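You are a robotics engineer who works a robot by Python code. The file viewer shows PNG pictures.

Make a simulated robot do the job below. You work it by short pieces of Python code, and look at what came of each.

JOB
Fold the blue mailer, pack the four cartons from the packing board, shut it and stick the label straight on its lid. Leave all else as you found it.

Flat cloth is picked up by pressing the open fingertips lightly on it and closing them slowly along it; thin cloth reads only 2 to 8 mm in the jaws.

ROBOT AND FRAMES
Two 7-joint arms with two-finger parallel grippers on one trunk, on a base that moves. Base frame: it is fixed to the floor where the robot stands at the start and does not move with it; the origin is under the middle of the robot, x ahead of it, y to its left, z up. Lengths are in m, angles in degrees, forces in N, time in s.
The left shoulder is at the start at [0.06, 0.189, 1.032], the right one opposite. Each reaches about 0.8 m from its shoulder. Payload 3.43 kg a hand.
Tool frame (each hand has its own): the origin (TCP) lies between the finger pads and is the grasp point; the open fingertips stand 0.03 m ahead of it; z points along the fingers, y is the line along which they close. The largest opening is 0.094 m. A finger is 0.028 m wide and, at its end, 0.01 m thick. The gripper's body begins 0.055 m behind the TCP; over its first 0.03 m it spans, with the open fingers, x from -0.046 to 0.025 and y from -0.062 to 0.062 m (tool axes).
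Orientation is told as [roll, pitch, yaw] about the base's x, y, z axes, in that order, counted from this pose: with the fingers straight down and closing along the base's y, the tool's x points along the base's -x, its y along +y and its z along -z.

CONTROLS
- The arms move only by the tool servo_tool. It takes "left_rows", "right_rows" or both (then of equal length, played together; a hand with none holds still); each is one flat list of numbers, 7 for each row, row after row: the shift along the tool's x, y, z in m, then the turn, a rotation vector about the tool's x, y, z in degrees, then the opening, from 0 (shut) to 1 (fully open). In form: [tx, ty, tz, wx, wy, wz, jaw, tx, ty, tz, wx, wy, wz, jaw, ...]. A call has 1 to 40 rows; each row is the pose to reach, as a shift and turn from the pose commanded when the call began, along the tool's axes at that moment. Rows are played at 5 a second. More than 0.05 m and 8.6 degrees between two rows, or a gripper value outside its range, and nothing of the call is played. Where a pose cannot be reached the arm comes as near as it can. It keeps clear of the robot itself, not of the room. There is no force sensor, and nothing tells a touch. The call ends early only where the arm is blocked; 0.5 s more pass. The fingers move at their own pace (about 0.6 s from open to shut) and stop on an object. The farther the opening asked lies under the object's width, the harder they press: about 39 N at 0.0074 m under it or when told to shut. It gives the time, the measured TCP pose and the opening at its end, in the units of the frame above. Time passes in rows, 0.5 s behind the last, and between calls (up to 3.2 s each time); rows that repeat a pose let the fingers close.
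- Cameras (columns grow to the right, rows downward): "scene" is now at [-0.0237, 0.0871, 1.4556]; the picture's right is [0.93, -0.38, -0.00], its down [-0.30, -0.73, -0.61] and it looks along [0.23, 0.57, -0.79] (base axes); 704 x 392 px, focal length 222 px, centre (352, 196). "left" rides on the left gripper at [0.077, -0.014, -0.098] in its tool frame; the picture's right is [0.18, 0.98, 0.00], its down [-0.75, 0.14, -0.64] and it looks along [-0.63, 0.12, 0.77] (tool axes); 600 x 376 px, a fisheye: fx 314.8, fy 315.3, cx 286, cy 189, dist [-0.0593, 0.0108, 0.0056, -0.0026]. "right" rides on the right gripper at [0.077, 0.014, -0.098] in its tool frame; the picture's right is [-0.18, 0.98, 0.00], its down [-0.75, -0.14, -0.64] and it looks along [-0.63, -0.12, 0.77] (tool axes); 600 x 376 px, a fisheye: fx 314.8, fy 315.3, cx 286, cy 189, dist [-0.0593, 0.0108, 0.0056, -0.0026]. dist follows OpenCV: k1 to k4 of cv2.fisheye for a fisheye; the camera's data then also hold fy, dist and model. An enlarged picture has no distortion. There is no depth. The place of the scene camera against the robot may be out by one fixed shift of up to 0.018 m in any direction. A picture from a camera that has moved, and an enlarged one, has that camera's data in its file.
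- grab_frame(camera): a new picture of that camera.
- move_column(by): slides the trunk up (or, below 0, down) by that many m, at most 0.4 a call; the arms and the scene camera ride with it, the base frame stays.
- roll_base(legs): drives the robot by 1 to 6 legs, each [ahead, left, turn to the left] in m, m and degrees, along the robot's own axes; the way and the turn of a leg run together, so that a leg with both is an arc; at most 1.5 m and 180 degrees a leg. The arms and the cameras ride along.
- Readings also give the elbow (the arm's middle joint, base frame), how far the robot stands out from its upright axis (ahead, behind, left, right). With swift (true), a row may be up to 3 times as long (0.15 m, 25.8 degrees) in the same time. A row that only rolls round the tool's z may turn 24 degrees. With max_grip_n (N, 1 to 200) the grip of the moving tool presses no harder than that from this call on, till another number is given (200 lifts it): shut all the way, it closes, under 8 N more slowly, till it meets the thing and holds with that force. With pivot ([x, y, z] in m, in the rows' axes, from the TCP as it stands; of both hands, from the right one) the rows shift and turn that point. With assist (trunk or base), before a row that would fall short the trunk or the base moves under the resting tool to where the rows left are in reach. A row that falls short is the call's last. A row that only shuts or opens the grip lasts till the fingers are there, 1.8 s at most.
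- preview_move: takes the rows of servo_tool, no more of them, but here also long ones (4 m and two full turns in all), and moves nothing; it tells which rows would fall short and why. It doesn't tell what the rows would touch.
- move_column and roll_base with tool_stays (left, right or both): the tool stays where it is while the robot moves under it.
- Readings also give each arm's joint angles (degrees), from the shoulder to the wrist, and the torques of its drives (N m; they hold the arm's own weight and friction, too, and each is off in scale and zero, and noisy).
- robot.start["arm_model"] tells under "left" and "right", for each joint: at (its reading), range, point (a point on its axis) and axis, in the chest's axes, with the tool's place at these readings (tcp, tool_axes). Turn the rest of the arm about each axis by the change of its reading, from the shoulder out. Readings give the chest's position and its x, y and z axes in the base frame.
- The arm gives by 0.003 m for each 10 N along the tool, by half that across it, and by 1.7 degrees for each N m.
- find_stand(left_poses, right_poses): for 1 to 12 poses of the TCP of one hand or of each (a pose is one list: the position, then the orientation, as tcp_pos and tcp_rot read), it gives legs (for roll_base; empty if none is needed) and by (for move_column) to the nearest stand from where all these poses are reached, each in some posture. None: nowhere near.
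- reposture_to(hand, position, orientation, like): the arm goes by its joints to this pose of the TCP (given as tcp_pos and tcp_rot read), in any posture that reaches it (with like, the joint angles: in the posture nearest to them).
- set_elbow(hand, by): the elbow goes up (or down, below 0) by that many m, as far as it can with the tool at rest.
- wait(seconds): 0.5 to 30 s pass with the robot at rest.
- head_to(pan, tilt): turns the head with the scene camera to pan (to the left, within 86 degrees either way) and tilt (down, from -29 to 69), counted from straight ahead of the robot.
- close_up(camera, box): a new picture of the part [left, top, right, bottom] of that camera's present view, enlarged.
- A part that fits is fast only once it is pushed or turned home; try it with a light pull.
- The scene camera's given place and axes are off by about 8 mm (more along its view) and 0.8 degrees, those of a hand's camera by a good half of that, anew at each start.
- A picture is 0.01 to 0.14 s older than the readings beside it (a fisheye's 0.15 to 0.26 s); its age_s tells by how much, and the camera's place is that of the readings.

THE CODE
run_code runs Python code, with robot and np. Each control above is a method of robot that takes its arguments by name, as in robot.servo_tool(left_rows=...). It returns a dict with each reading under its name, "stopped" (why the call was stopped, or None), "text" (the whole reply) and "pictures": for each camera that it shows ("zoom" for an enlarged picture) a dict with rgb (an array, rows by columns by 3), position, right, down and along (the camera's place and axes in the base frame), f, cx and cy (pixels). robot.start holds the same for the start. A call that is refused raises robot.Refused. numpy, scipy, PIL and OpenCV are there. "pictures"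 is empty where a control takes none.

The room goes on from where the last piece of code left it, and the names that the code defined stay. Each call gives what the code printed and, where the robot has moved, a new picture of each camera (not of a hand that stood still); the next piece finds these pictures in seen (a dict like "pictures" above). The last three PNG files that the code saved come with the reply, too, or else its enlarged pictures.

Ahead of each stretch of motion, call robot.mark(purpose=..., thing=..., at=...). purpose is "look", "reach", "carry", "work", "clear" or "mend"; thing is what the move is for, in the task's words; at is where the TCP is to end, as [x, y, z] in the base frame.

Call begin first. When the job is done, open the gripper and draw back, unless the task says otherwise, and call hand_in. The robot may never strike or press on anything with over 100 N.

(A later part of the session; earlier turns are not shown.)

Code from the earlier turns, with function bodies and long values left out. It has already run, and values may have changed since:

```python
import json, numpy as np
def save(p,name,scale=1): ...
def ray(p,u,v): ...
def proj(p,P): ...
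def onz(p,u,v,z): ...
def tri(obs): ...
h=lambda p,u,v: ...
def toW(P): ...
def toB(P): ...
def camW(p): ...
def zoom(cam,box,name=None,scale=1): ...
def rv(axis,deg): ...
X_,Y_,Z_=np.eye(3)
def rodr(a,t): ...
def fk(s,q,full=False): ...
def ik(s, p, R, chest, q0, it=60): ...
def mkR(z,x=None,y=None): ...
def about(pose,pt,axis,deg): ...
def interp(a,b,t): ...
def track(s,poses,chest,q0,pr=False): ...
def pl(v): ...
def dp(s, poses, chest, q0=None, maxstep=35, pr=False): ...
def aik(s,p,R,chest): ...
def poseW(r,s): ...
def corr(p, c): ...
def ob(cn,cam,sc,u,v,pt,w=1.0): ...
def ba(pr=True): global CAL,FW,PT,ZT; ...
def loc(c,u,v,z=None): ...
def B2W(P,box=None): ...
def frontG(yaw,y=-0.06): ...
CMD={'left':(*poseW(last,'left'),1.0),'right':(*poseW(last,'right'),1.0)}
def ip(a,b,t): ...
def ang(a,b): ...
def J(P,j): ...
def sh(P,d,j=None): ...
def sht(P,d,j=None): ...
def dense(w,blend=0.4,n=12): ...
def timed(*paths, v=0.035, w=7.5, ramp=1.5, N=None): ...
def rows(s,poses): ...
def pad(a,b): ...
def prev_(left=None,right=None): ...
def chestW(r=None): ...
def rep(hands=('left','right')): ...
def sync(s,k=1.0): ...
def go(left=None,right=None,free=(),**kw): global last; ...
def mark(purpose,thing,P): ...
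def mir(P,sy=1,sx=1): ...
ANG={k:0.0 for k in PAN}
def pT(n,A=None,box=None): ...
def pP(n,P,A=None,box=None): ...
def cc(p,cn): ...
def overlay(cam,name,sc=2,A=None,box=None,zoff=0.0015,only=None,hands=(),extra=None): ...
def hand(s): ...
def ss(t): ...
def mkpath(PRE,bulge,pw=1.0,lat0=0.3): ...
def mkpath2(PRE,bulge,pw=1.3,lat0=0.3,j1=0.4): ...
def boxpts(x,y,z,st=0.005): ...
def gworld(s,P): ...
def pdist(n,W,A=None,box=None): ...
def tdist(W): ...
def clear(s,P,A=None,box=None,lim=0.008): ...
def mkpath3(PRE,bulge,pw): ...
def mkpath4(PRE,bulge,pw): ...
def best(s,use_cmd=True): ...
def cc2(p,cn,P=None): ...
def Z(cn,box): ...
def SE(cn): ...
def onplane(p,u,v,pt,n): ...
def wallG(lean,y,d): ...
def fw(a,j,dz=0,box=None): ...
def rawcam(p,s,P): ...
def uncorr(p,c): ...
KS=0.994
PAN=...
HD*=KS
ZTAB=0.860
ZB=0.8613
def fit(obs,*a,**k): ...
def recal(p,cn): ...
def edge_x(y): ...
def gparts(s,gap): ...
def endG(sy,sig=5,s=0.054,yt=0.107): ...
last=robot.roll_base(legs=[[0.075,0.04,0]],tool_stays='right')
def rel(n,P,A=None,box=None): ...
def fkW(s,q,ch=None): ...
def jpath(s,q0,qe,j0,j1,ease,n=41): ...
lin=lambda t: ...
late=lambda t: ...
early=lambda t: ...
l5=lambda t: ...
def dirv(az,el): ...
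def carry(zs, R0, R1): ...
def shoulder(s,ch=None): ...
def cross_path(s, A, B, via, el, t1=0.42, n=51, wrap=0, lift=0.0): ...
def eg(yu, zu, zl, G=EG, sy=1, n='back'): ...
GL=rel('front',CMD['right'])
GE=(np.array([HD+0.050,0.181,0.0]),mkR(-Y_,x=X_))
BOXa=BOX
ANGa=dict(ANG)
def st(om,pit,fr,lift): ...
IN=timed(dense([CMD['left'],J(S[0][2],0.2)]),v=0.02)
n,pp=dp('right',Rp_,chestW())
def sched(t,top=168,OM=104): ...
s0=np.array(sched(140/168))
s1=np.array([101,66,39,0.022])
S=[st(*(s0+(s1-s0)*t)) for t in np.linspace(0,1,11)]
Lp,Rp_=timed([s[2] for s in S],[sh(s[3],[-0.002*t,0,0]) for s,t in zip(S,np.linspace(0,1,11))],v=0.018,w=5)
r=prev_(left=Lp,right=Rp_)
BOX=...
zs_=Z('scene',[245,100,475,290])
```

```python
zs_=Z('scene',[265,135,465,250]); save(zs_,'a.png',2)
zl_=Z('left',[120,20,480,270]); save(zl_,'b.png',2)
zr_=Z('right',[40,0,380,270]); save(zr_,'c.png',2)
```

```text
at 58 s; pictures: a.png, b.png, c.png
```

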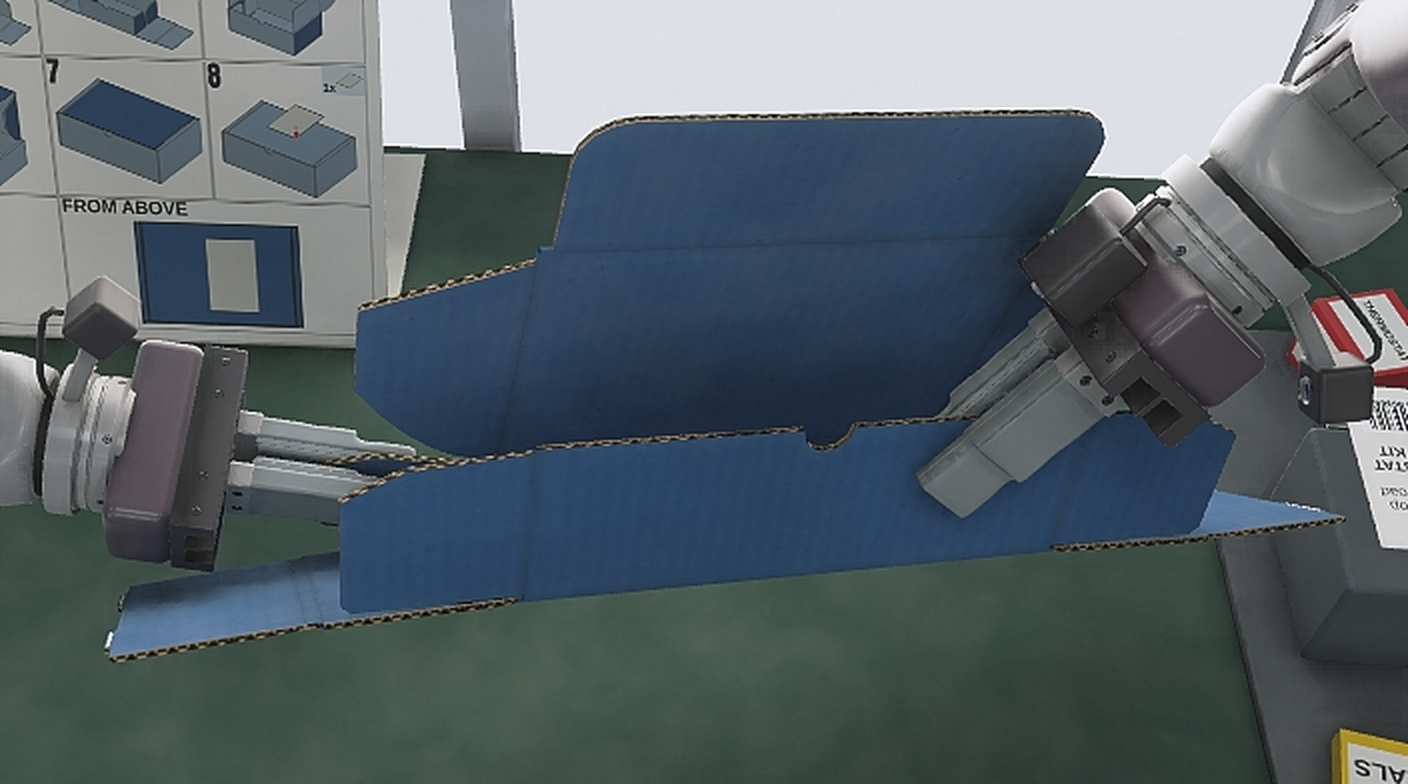

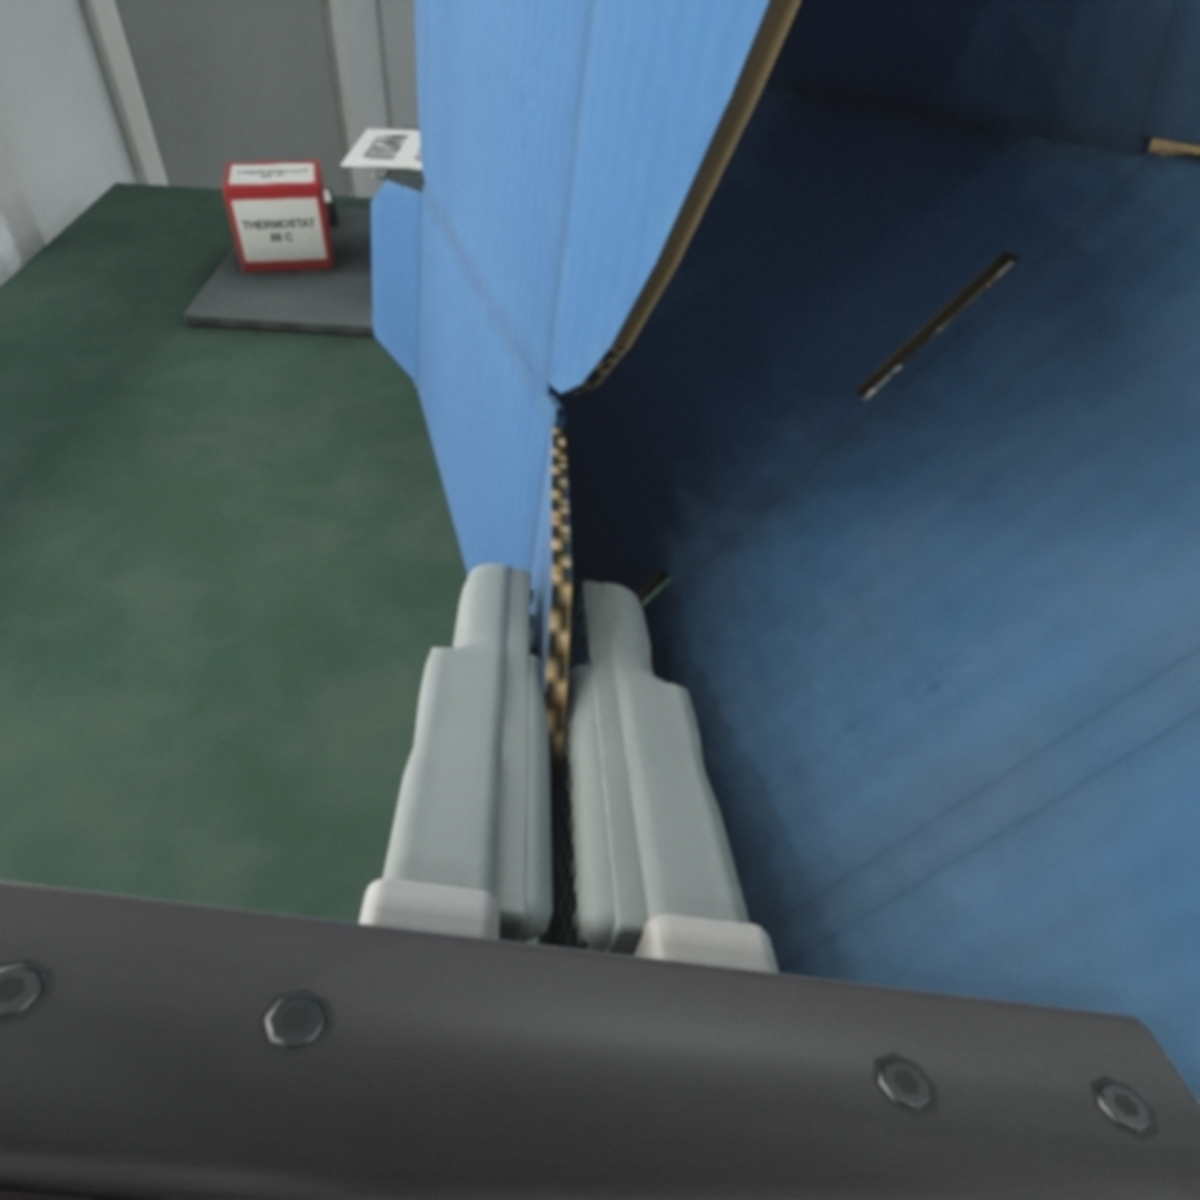

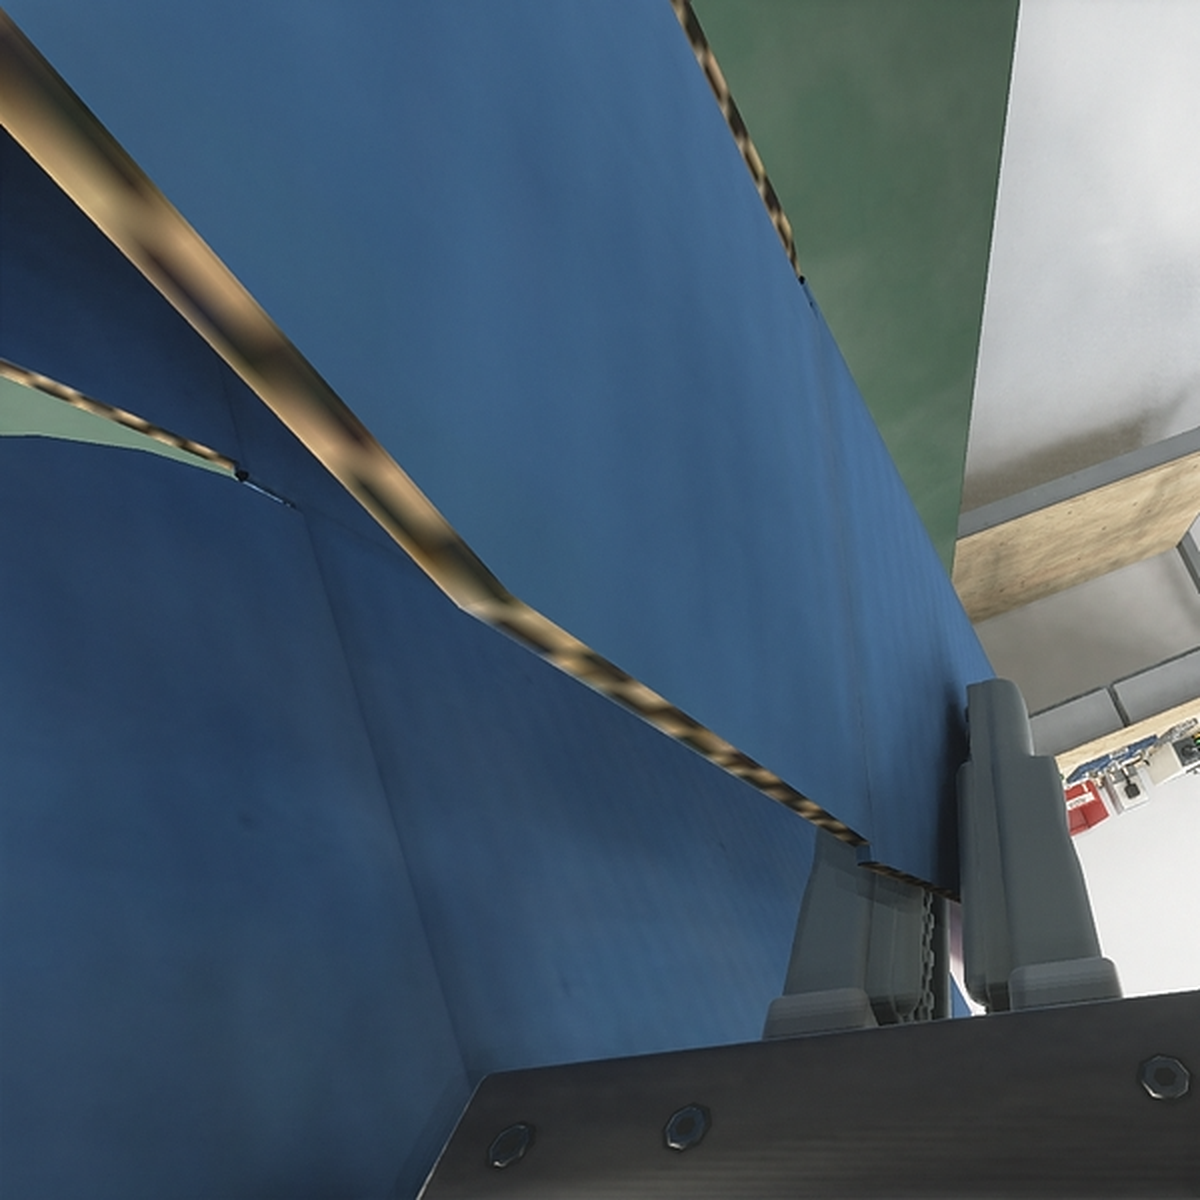

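```python
o=[(zs_,2,805,428,'front',(-.158,.011)),(zs_,2,856,424,'front',(-.158,-.011)),(zs_,2,537,446,'front',(-.158,.1205)),(zs_,2,520,598,'bottom',(-.0805,.1205)),(zs_,2,1053,546,'bottom',(-.0805,-.1205)),
(zs_,2,339,498,'feL',(-.140,.195)),(zs_,2,1234,432,'feR',(-.140,-.195)),(zs_,2,325,626,'outL',(-.081,.202)),(zs_,2,108,658,'inL',(-.074,.2845)),(zs_,2,128,587,'inL',(.074,.2845)),(zs_,2,300,557,'outL',(.081,.202)),(zs_,2,1345,518,'inR',(-.074,-.2845)),
(zs_,2,539,250,'lid',(.314,.1125)),(zs_,2,359,309,'dustL',(.283,.181)),
(zl_,2,860,395,'bottom',(-.026,.114)),(zl_,2,1020,256,'bottom',(-.059,.119)),(zl_,2,563,402,'back',(.160,.118)),(zl_,2,1148,146,'bottom',(-.0805,.1205)),(zl_,2,667,575,'bottom',(.026,.114)),(zl_,2,572,585,'beL',(.152,.170)),
(zr_,2,860,862,'front',(-.158,-.1205)),(zr_,2,462,607,'feR',(-.152,-.170)),(zr_,2,300,508,'lid',(.160,-.1125)),(zr_,2,803,283,'bottom',(-.0805,-.1205,0)),(zr_,2,240,478,'back',(.160,-.1205))]
ANG.update(beL=15,spR=0,back=155)
fit(o,['front','back','lid','outL','spL','outR','beL','dustL','feR','feL'],'xyzrpw',pri=100)
for n,s in(('front','right'),('beL','left')):
    P=rel(n,poseW(last,s)); print(s,P[0],P[1][:,2],P[1][:,1],clear(s,(*poseW(last,s),last[s+'_finger_gap']/0.094),lim=0.003))
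```

```text
box [ 0.5125 -0.0041  1.0056] rpy [12.7 44.8 21.1] {'front': np.float64(58.1), 'back': np.float64(141.8), 'lid': np.float64(0.7), 'outL': np.float64(-1.8), 'spL': np.float64(-2.3), 'outR': np.float64(-0.4), 'beL': np.float64(-11.5), 'dustL': np.float64(0.9), 'feR': np.float64(-1.1), 'feL': np.float64(0.6)} res mm [0.5 0.6 0.5 2.  2.4 0.4 0.4 0.7 0.8 0.9 1.  0.6 0.5 0.3 0.8 0.4 0.2 0.6 0.6 0.4 0.2 1.  0.5 2.1 1.1]
right [-0.1452 -0.072   0.0011] [0.793  0.6059 0.0634] [-0.017   0.126  -0.9919] f+/front:-1.1 f-/front:1.6 body/lid:0.8 body/tuck:-1.4
left [ 0.1285  0.1799 -0.001 ] [-0.0599 -0.9981  0.011 ] [-0.0845  0.0161  0.9963] f+/beL:-0.1 f-/beL:1.7 body/inL:-0.5
at 58 s; pictures: none, as the robot has not moved
```

```python
def clean(G,ysign):
    z=G[1][:,2].copy(); z[2]=0; R=mkR(z,y=np.array([0,0,ysign])); return (np.array([G[0][0],G[0][1],0.0]),R)
gR0=rel('front',CMD['right']); gL0=rel('beL',CMD['left'])
gR1=clean(rel('front',poseW(last,'right')),-1); gL1=clean(rel('beL',poseW(last,'left')),1)
print(gR1[0],gR1[1][:,2],gL1[0],gL1[1][:,2])
BL=(np.array([0.474,0.058,ZB]),np.eye(3))
def rolled(b,a,sy=-1,yp=0.192): 
    x=about(b,B2W([0,sy*yp,0.002],b),b[1][:,0],-sy*a); return (x[0]+[0,0,0.0005],x[1])
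BT=rolled(BL,6)
B0,A0=BOX,dict(ANG); AT={k:0.0 for k in ANG}; AT.update(front=84,back=76)
def stt(t):
    k=ss(t/0.3); u=t
    b=interp(B0,BT,u); b=(b[0]+[0,0,0.02*np.sin(np.pi*t)],b[1])
    A={n:A0[n]+(AT[n]-A0[n])*u for n in A0}; A['beL']=A0['beL']*(1-ss(t/0.5))
    return b,A,J(pP('beL',interp(gL0,gL1,k),A,b),0),J(pP('front',interp(gR0,gR1,k),A,b),0)
S=[stt(t) for t in np.linspace(0,1,31)]
for b,A,l,r_ in S[::5]:
    low=min(pP(n,[[x,y,0] for x,y in PAN[n][3]],A,b)[:,2].min() for n in PAN); tipR=pP('inR',[[-.074,-.287,0],[.074,-.287,0]],A,b)
    print(round(A['back']),'low',round(low-ZTAB,3),tipR.ravel(),'L',' '.join(x for x in clear('left',J(l,.07),A,b,0.004).split() if '/beL' not in x),'| R',' '.join(x for x in clear('right',J(r_,.07),A,b,0.004).split() if '/front' not in x))
Lp,Rp_=timed([s[2] for s in S],[s[3] for s in S],v=0.022,w=6)
r=prev_(left=Lp,right=Rp_); print(len(Lp))
```

```text
[-0.1452 -0.072   0.    ] [0.7946 0.6072 0.    ] [0.1285 0.1799 0.    ] [-0.0599 -0.9982  0.    ]
142 low 0.049 [ 0.5219 -0.3002  1.012   0.6199 -0.2624  0.9078] L body/inL:-0.0 | R body/lid:-0.7 body/tuck:-1.4 body/dustR:3.7
131 low 0.051 [ 0.4999 -0.2901  1.0001  0.6125 -0.2571  0.91  ] L body/inL:0.9 | R 
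120 low 0.05 [ 0.4782 -0.2793  0.9835  0.6032 -0.2518  0.9092] L body/inL:2.0 | R 
109 low 0.044 [ 0.457  -0.2676  0.9602  0.5919 -0.2463  0.9033] L body/inL:1.9 | R 
98 low 0.032 [ 0.4368 -0.2552  0.9298  0.5789 -0.2406  0.8912] L  | R 
87 low 0.014 [ 0.4177 -0.2421  0.8929  0.5642 -0.2347  0.8735] L  | R 
76 low -0.008 [ 0.4    -0.2283  0.8519  0.548  -0.2283  0.8519] L  | R 
preview: every row is in reach
12
at 58 s; pictures: scene
```

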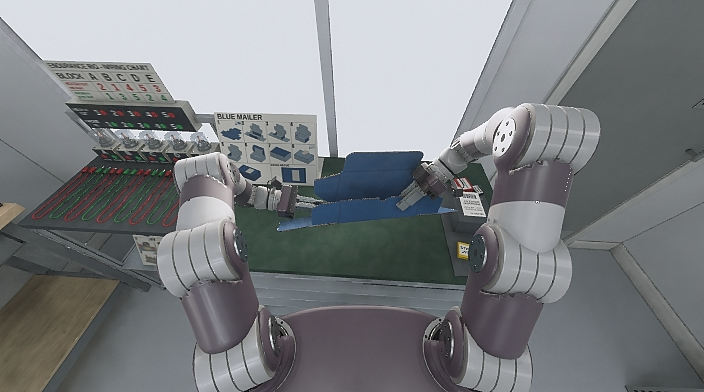

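```python
Lp,Rp_=timed([s[2] for s in S],[s[3] for s in S],v=0.017,w=5)
mark('mend','back wall of the blue mailer',Lp[-1])
go(left=Lp,right=Rp_); BOX=BT; ANG.update(AT); GL=gR1
zs_=Z('scene',[245,130,465,285]); overlay(zs_,'a.png',hands=[hand('left'),hand('right')])
zr_=Z('right',[40,0,380,270]); overlay(zr_,'c.png',only=['front','back','bottom','beL','lid','feR'])
```

```text
t 61.8 rows 15 chest [0.0759 0.041  1.1878 0.    ]
left at [0.5648 0.2315 0.9486] err mm [-0.1  0.5 -0.1] deg [ 0.1 -0.1 -0.1] gap 0.0064 q [25.2, 71.7, 21.2, 55.6, -117.3, -95.0, -138.0] tq [-0.77, -16.25, -7.66, -2.2, 0.34, -1.36, -0.03]
right at [ 0.389  -0.0218  0.9415] err mm [ 0.7 -0.4  1.5] deg [ 0.4  0.  -0.2] gap 0.0069 q [3.8, 29.1, 36.2, 122.1, -79.1, -45.0, -19.3] tq [-0.27, -8.76, -3.9, -0.31, -0.04, -1.28, -0.05]
at 62 s; pictures: scene, right, left, a.png, c.png
```

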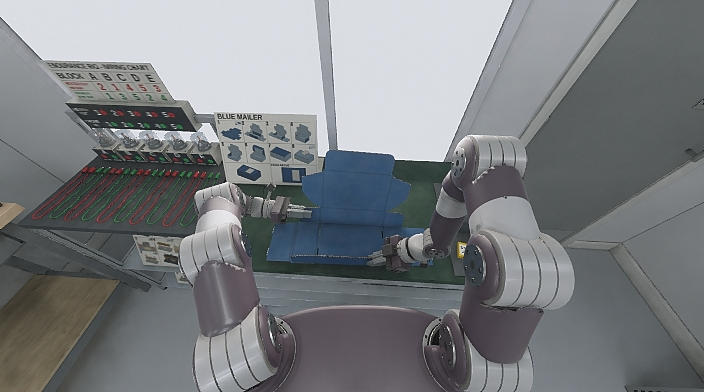

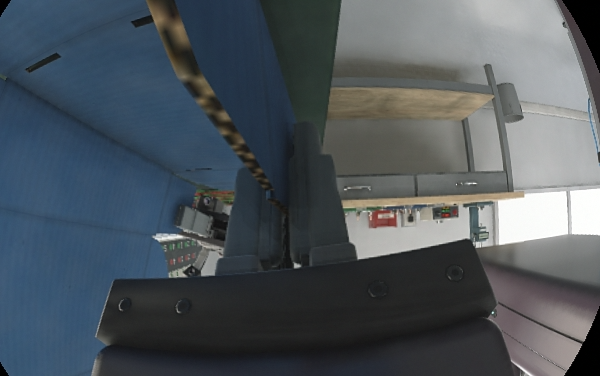

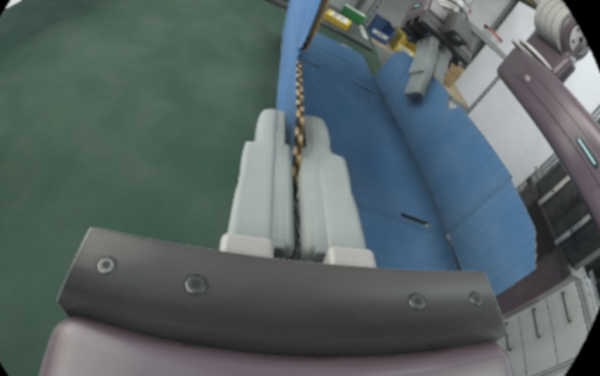

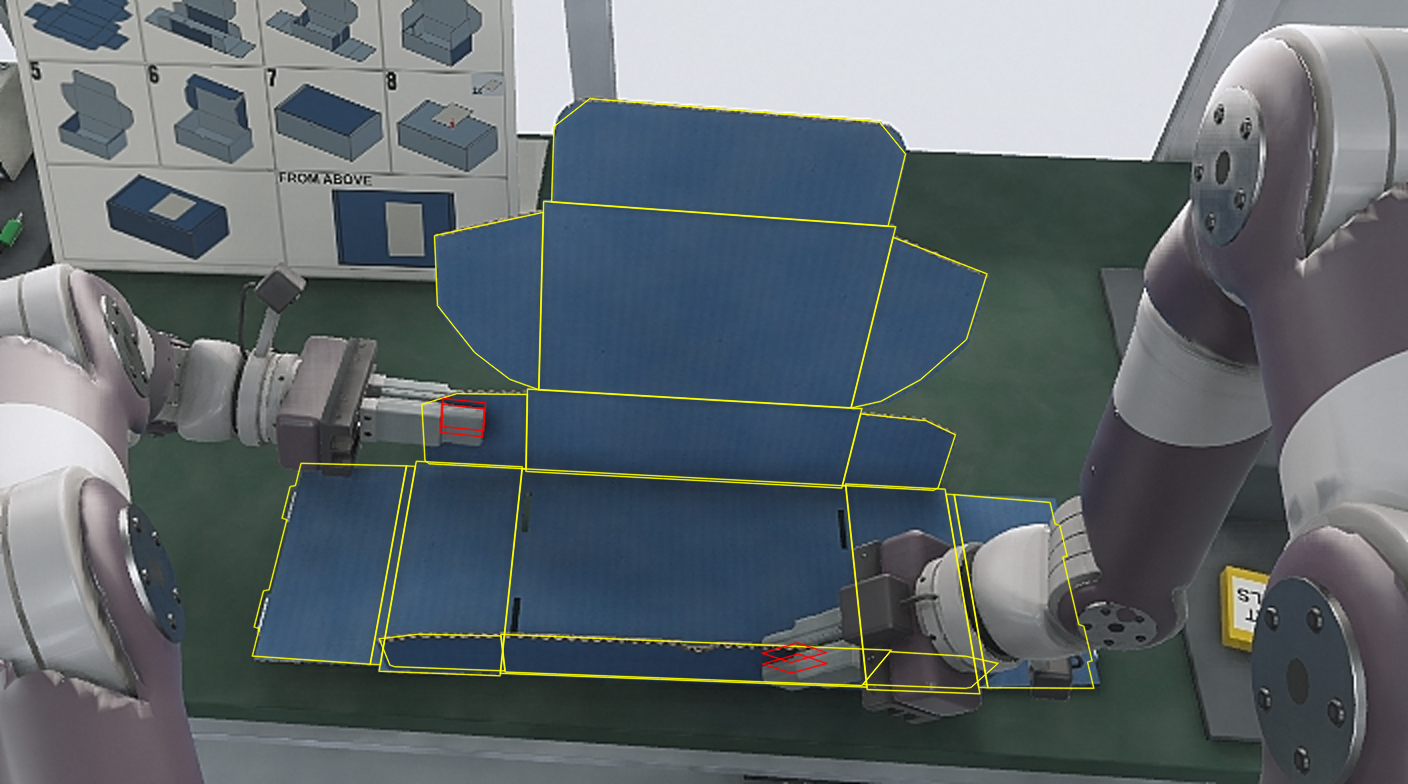

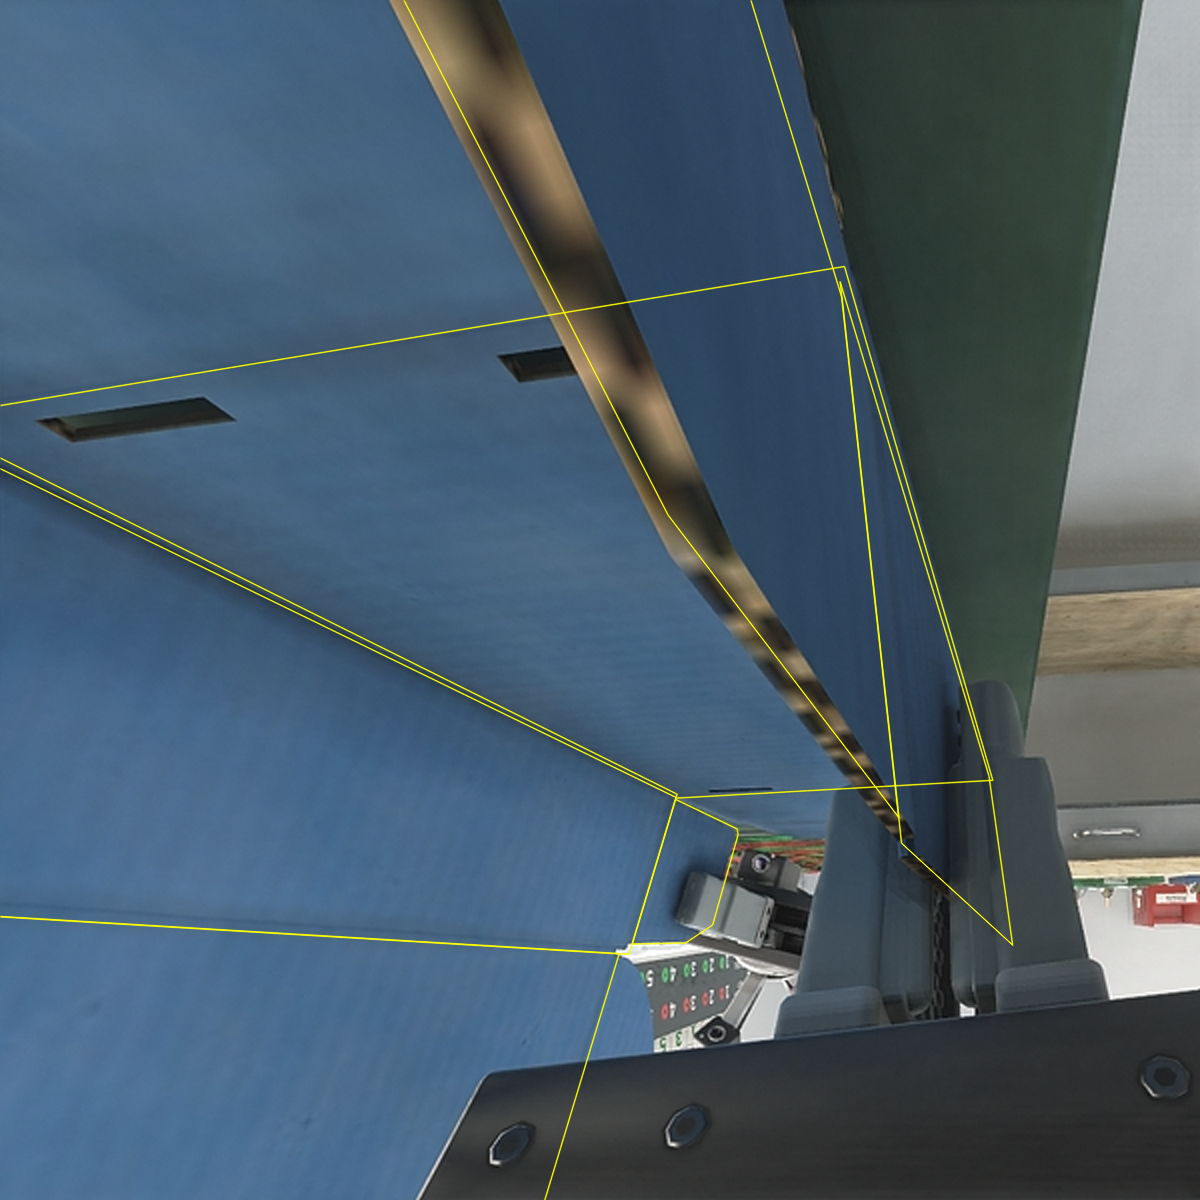

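```python
def earpose(xp,yt,gap,front,sy=1,h=0.045,tilt=12,box=None):
    # pad of the pushing finger at xp, tips at yt (box axes); front: the front finger pushes
    z=np.array([0,-sy*np.cos(np.radians(tilt)),-np.sin(np.radians(tilt))]); R=mkR(z,x=Z_)
    tip=np.array([xp+(gap/2 if front else -gap/2),sy*yt,h]); return J(B2W((tip-0.03*z,R),box),gap/0.094)
def earsweep(xh,front,sy=1,top=115,gap=0.04,**k):
    s=1 if front else -1; out=[]
    for b in(12,35,60,85): out.append(earpose(xh+s*(0.051*np.sin(np.radians(b))-0.001),0.1198+0.051*np.cos(np.radians(b))+0.001,gap,front,sy,**k))
    out.append(earpose(xh+s*(0.045*np.sin(np.radians(top))+0.009),0.1198+0.045*np.cos(np.radians(top))+0.0012+0.003,gap,front,sy,**k))
    return out
sync('left',0.3)
xh=HD+0.045/np.tan(np.radians(75))
W=[CMD['left'],earpose(xh+0.006,0.162,0.03,False)]+earsweep(xh,False)
PL=timed(dense(W),v=0.016,w=6)
for P in PL: print(rel('bottom',P)[0],round(P[2],2),' '.join(x for x in clear('left',P,lim=0.006).split() if 'beL' not in x or x[0]!='f'))
r=prev_(left=PL)
mark('work','left back ear of the blue mailer',PL[-1])
if 'every' in r['text']: go(left=PL)
ANG['beL']=115
zs_=Z('scene',[265,170,405,275]); overlay(zs_,'a.png',hands=[hand('left'),hand('right')])
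zr_=Z('right',[120,120,300,270]); overlay(zr_,'c.png',only=['back','bottom','beL'])
```

```text
[0.0898 0.1813 0.0486] 0.04 
[0.0868 0.1852 0.0496] 0.15 
[0.083  0.1893 0.0506] 0.26 
[0.0716 0.1957 0.0512] 0.37 
[0.0571 0.1979 0.0512] 0.42 
[0.0437 0.1916 0.0512] 0.43 
[0.0329 0.1813 0.0512] 0.43 
[0.0255 0.1685 0.0512] 0.43 
[0.0217 0.1542 0.0512] 0.43 
[0.0211 0.1393 0.0512] 0.43 
[0.0211 0.1343 0.0512] 0.43 
preview: every row is in reach
t 64.5 rows 11 chest [0.0752 0.0407 1.1878 0.    ]
left at [0.5012 0.1964 0.9479] err mm [ 6.1 11.1  1. ] deg [ 0.7 -1.1  1.9] gap 0.0418 q [24.1, 49.7, 37.3, 76.4, -116.1, -78.1, -165.6] tq [-10.98, -7.14, 1.27, 5.41, -2.81, -3.34, 0.01]
at 64 s; pictures: scene, right, left, a.png, c.png
```

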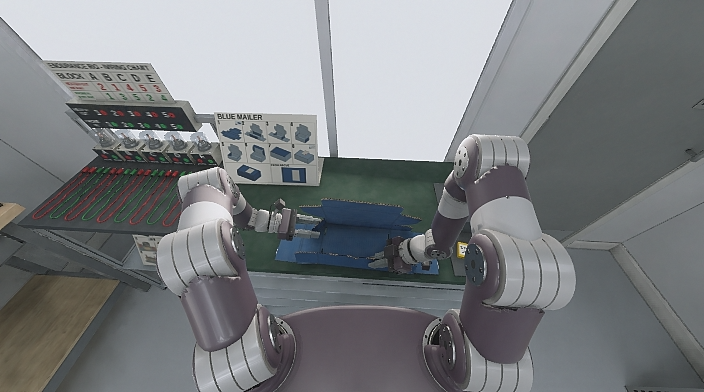

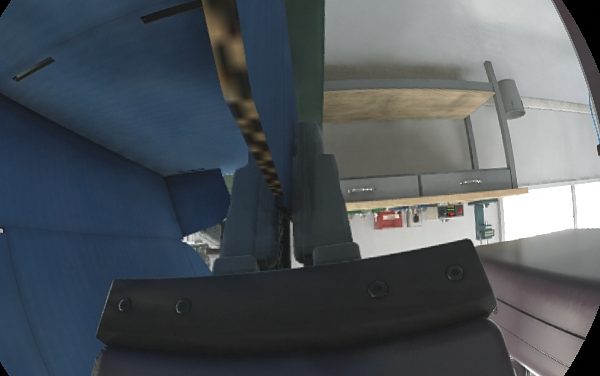

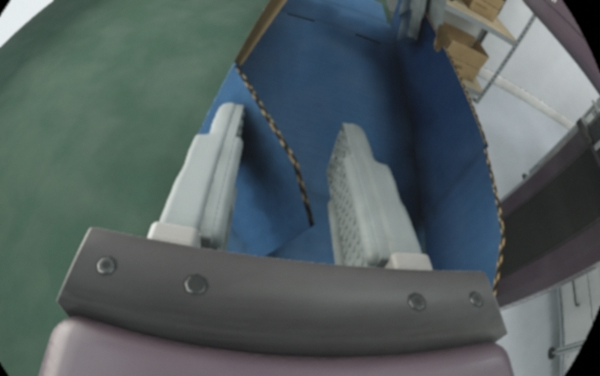

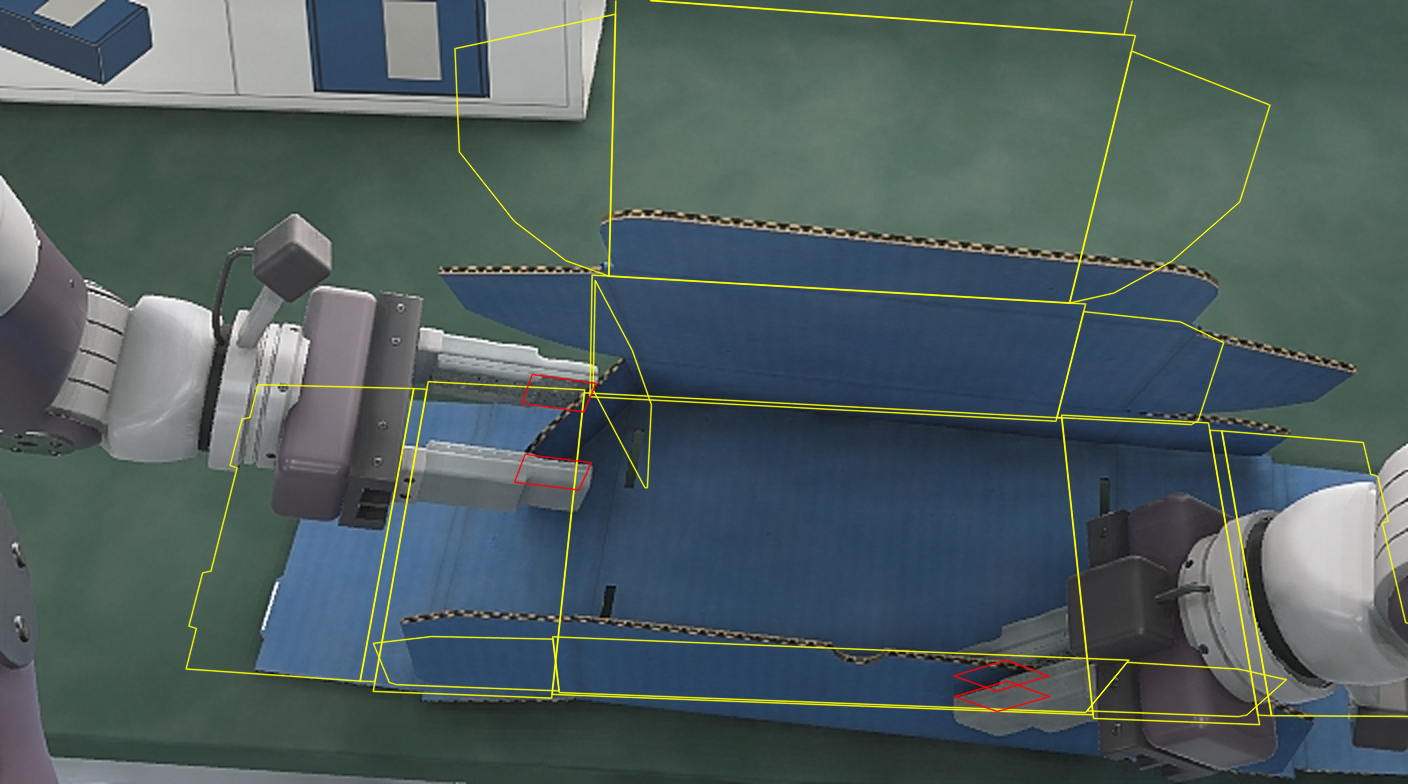

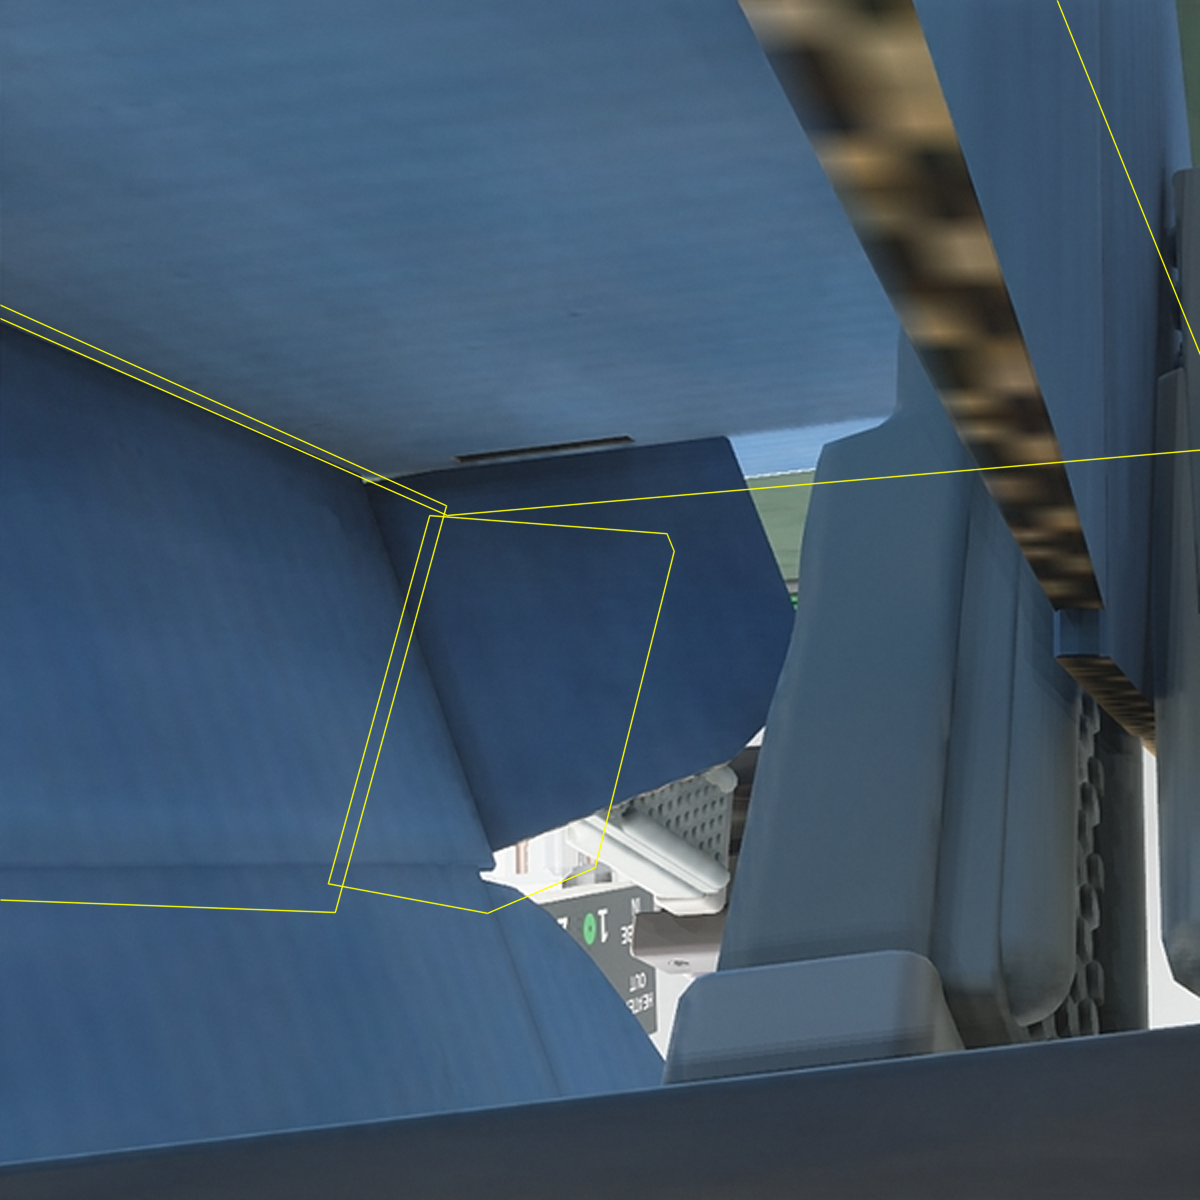

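```python
zsJ=Z('scene',[265,170,445,285]); zrJ=Z('right',[40,0,380,270]); print(last['right_finger_gap']); rep(['right'])
W=[CMD['left'],earpose(xh-0.040,0.135,0.04,False),earpose(xh-0.030,0.175,0.045,False),earpose(xh-0.030,0.212,0.045,False)]
PL=timed(dense(W),v=0.018,w=6)
mark('mend','left back ear of the blue mailer',PL[-1])
go(left=PL,free=['left']); rep(['right'])
zs_=Z('scene',[255,130,455,290]); save(zs_,'a.png',2)
zr_=Z('right',[40,0,380,270]); save(zr_,'b.png',2)
zl_=Z('left',[150,0,550,270]); save(zl_,'c.png',2)
```

```text
0.0089
right at [ 0.3835 -0.0281  0.9401] err mm [-4.8 -6.7  0.1] deg [-0.3  1.7 -1.4] gap 0.0089 q [4.8, 29.1, 35.9, 122.9, -79.8, -44.1, -17.8] tq [-4.96, -13.21, -7.28, -3.92, 0.04, -6.01, -0.67]
t 66.5 rows 8 chest [0.0764 0.0413 1.1878 0.    ]
left at [0.5123 0.2914 0.9576] err mm [-0.  -0.5 -0.5] deg [-0.1  0.1 -0.1] gap 0.0442 q [34.2, 58.9, 28.8, 63.9, -128.2, -89.2, -156.9] tq [-0.17, -15.16, -8.04, -2.12, 0.5, -1.07, -0.12]
right at [ 0.388  -0.0213  0.9397] err mm [-0.2  0.1 -0.3] deg [-0.  -0.  -0.1] gap 0.007 q [3.5, 29.1, 36.3, 122.0, -78.8, -44.7, -19.3] tq [0.38, -8.89, -3.78, 0.06, -0.15, -1.06, 0.01]
at 66 s; pictures: scene, right, left, a.png, b.png, c.png
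```

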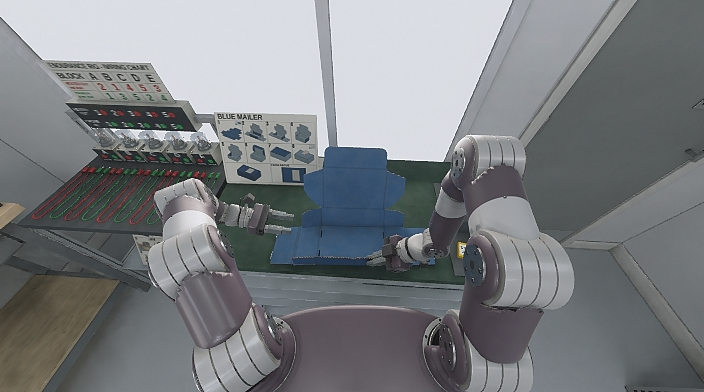

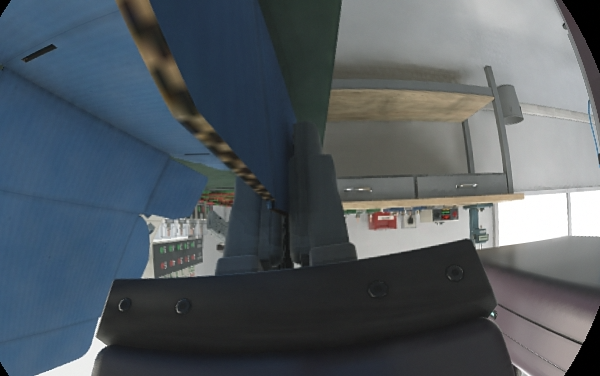

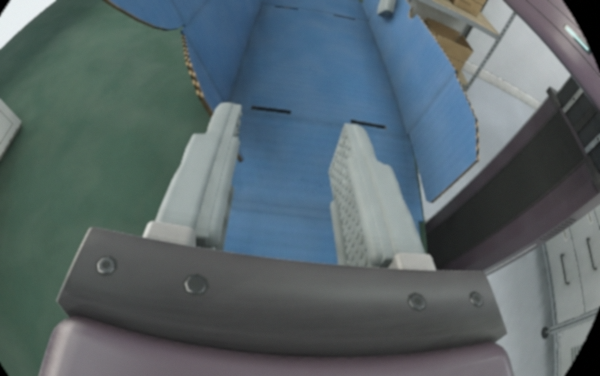

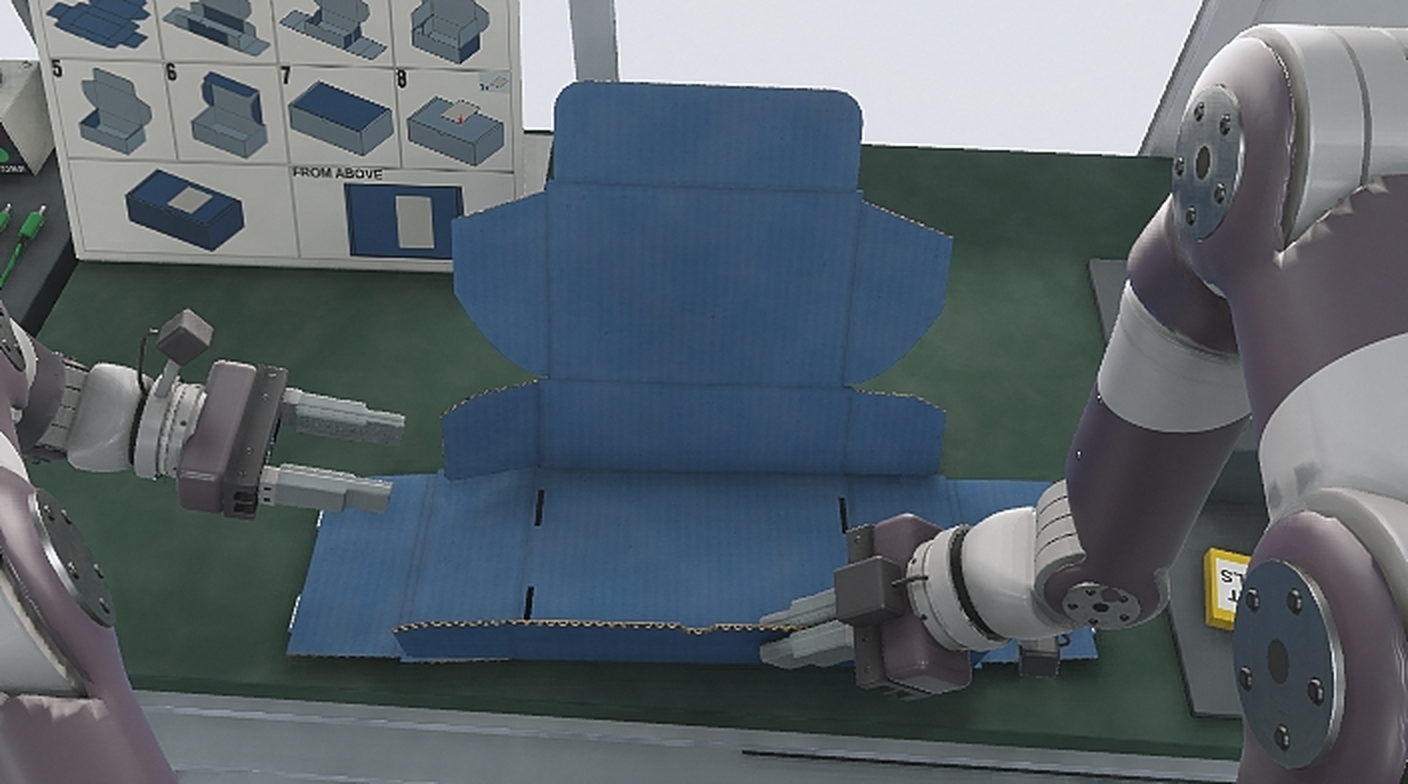

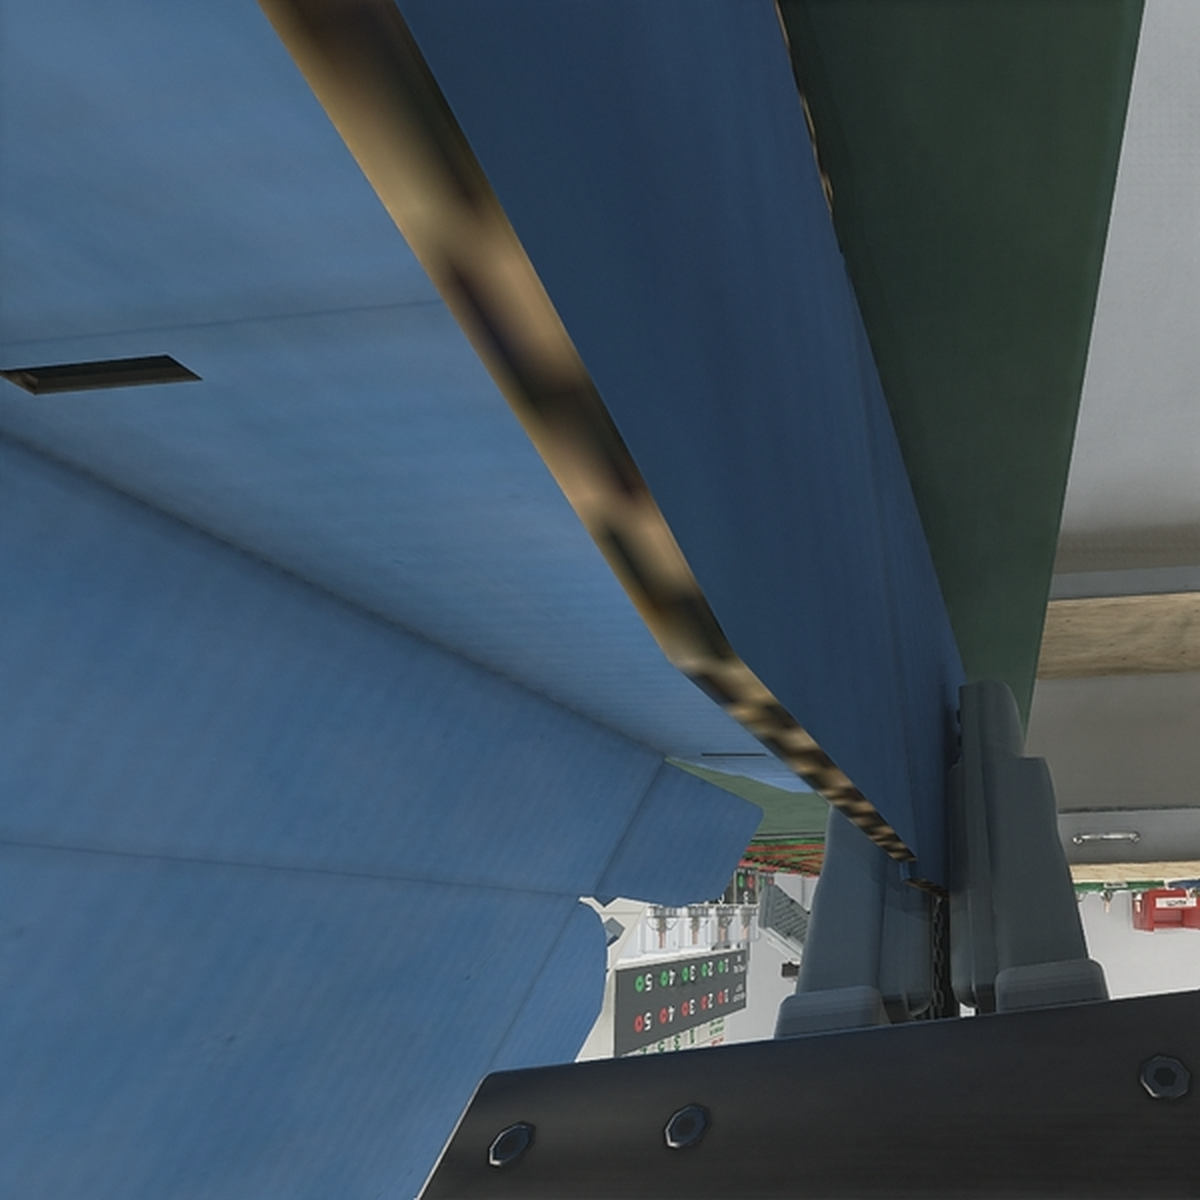

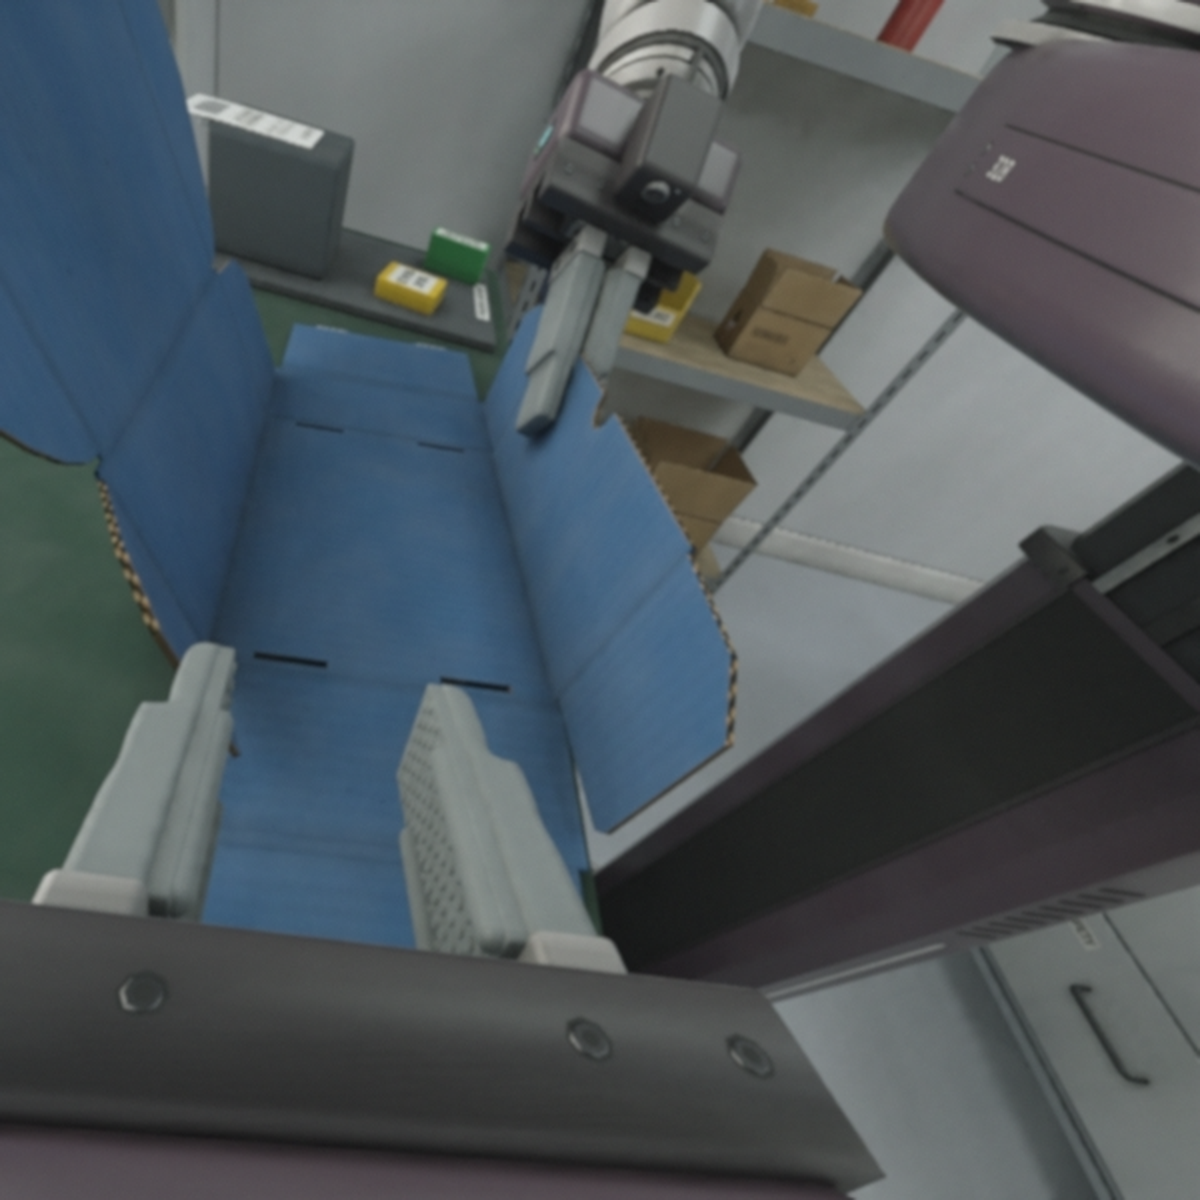

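```python
o=[(zs_,2,534,526,'bottom',(.026,.119)),(zs_,2,545,490,'bottom',(.059,.114)),(zs_,2,838,498,'bottom',(.059,-.114)),(zs_,2,532,587,'bottom',(-.026,.114)),
(zs_,2,548,377,'lid',(.160,.1125)),(zs_,2,844,386,'lid',(.160,-.1125)),(zs_,2,547,181,'lid',(.314,.1125)),(zs_,2,863,191,'lid',(.314,-.1125)),(zs_,2,453,220,'dustL',(.283,.181)),(zs_,2,953,237,'dustR',(.283,-.181)),
(zs_,2,287,655,'inL',(-.074,.2845)),(zs_,2,1098,657,'inR',(-.074,-.2845)),(zs_,2,400,658,'outL',(-.081,.202)),(zs_,2,442,418,'beL',(.140,.195)),(zs_,2,946,411,'beR',(.140,-.195)),(zs_,2,393,630,'feL',(-.140,.195)),(zs_,2,712,627,'front',(-.158,-.011)),(zs_,2,682,626,'front',(-.158,.011)),
(zr_,2,204,379,'bottom',(.026,-.114)),(zr_,2,666,758,'bottom',(HD/KS,.1205)),(zr_,2,580,897,'lid',(.160,.1125)),(zr_,2,902,877,'front',(-.158,-.1205)),(zr_,2,672,662,'feR',(-.152,-.170)),(zr_,2,763,812,'beL',(.085,.195)),
(zl_,2,253,654,'bottom',(.059,.114)),(zl_,2,510,689,'bottom',(-.059,.119)),(zl_,2,297,423,'bottom',(.059,-.119)),(zl_,2,99,462,'lid',(.160,.1125)),(zl_,2,692,550,'front',(-.158,.1205)),(zl_,2,729,745,'feL',(-.140,.195)),(zl_,2,603,830,'feL',(-.085,.195))]
ANG.update(beL=20,back=64); BOX=BL
fit(o,['front','back','lid','beL','feL','beR','outL','outR'],'xyzrpw',pri=100)
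P=rel('front',poseW(last,'right')); print(P[0],P[1][:,2],P[1][:,1])
save(zsJ,'a.png',2)
```

```text
box [0.4744 0.0527 0.8725] rpy [ 2.5  3.8 -0.3] {'front': np.float64(79.3), 'back': np.float64(65.8), 'lid': np.float64(-0.6), 'beL': np.float64(23.1), 'feL': np.float64(-1.3), 'beR': np.float64(-1.3), 'outL': np.float64(-5.3), 'outR': np.float64(2.6)} res mm [1.3 1.1 1.  2.5 1.1 0.9 0.2 0.6 0.7 0.7 0.9 0.4 2.1 1.6 0.6 0.5 2.  1.2 0.7 1.2 1.9 1.4 0.6 1.  0.8 2.9 4.2 2.4 0.3 0.4 2.2]
[-0.1443 -0.0717  0.0007] [ 0.7554  0.6552 -0.0116] [-0.0152 -0.0001 -0.9999]
at 66 s; pictures: a.png
```

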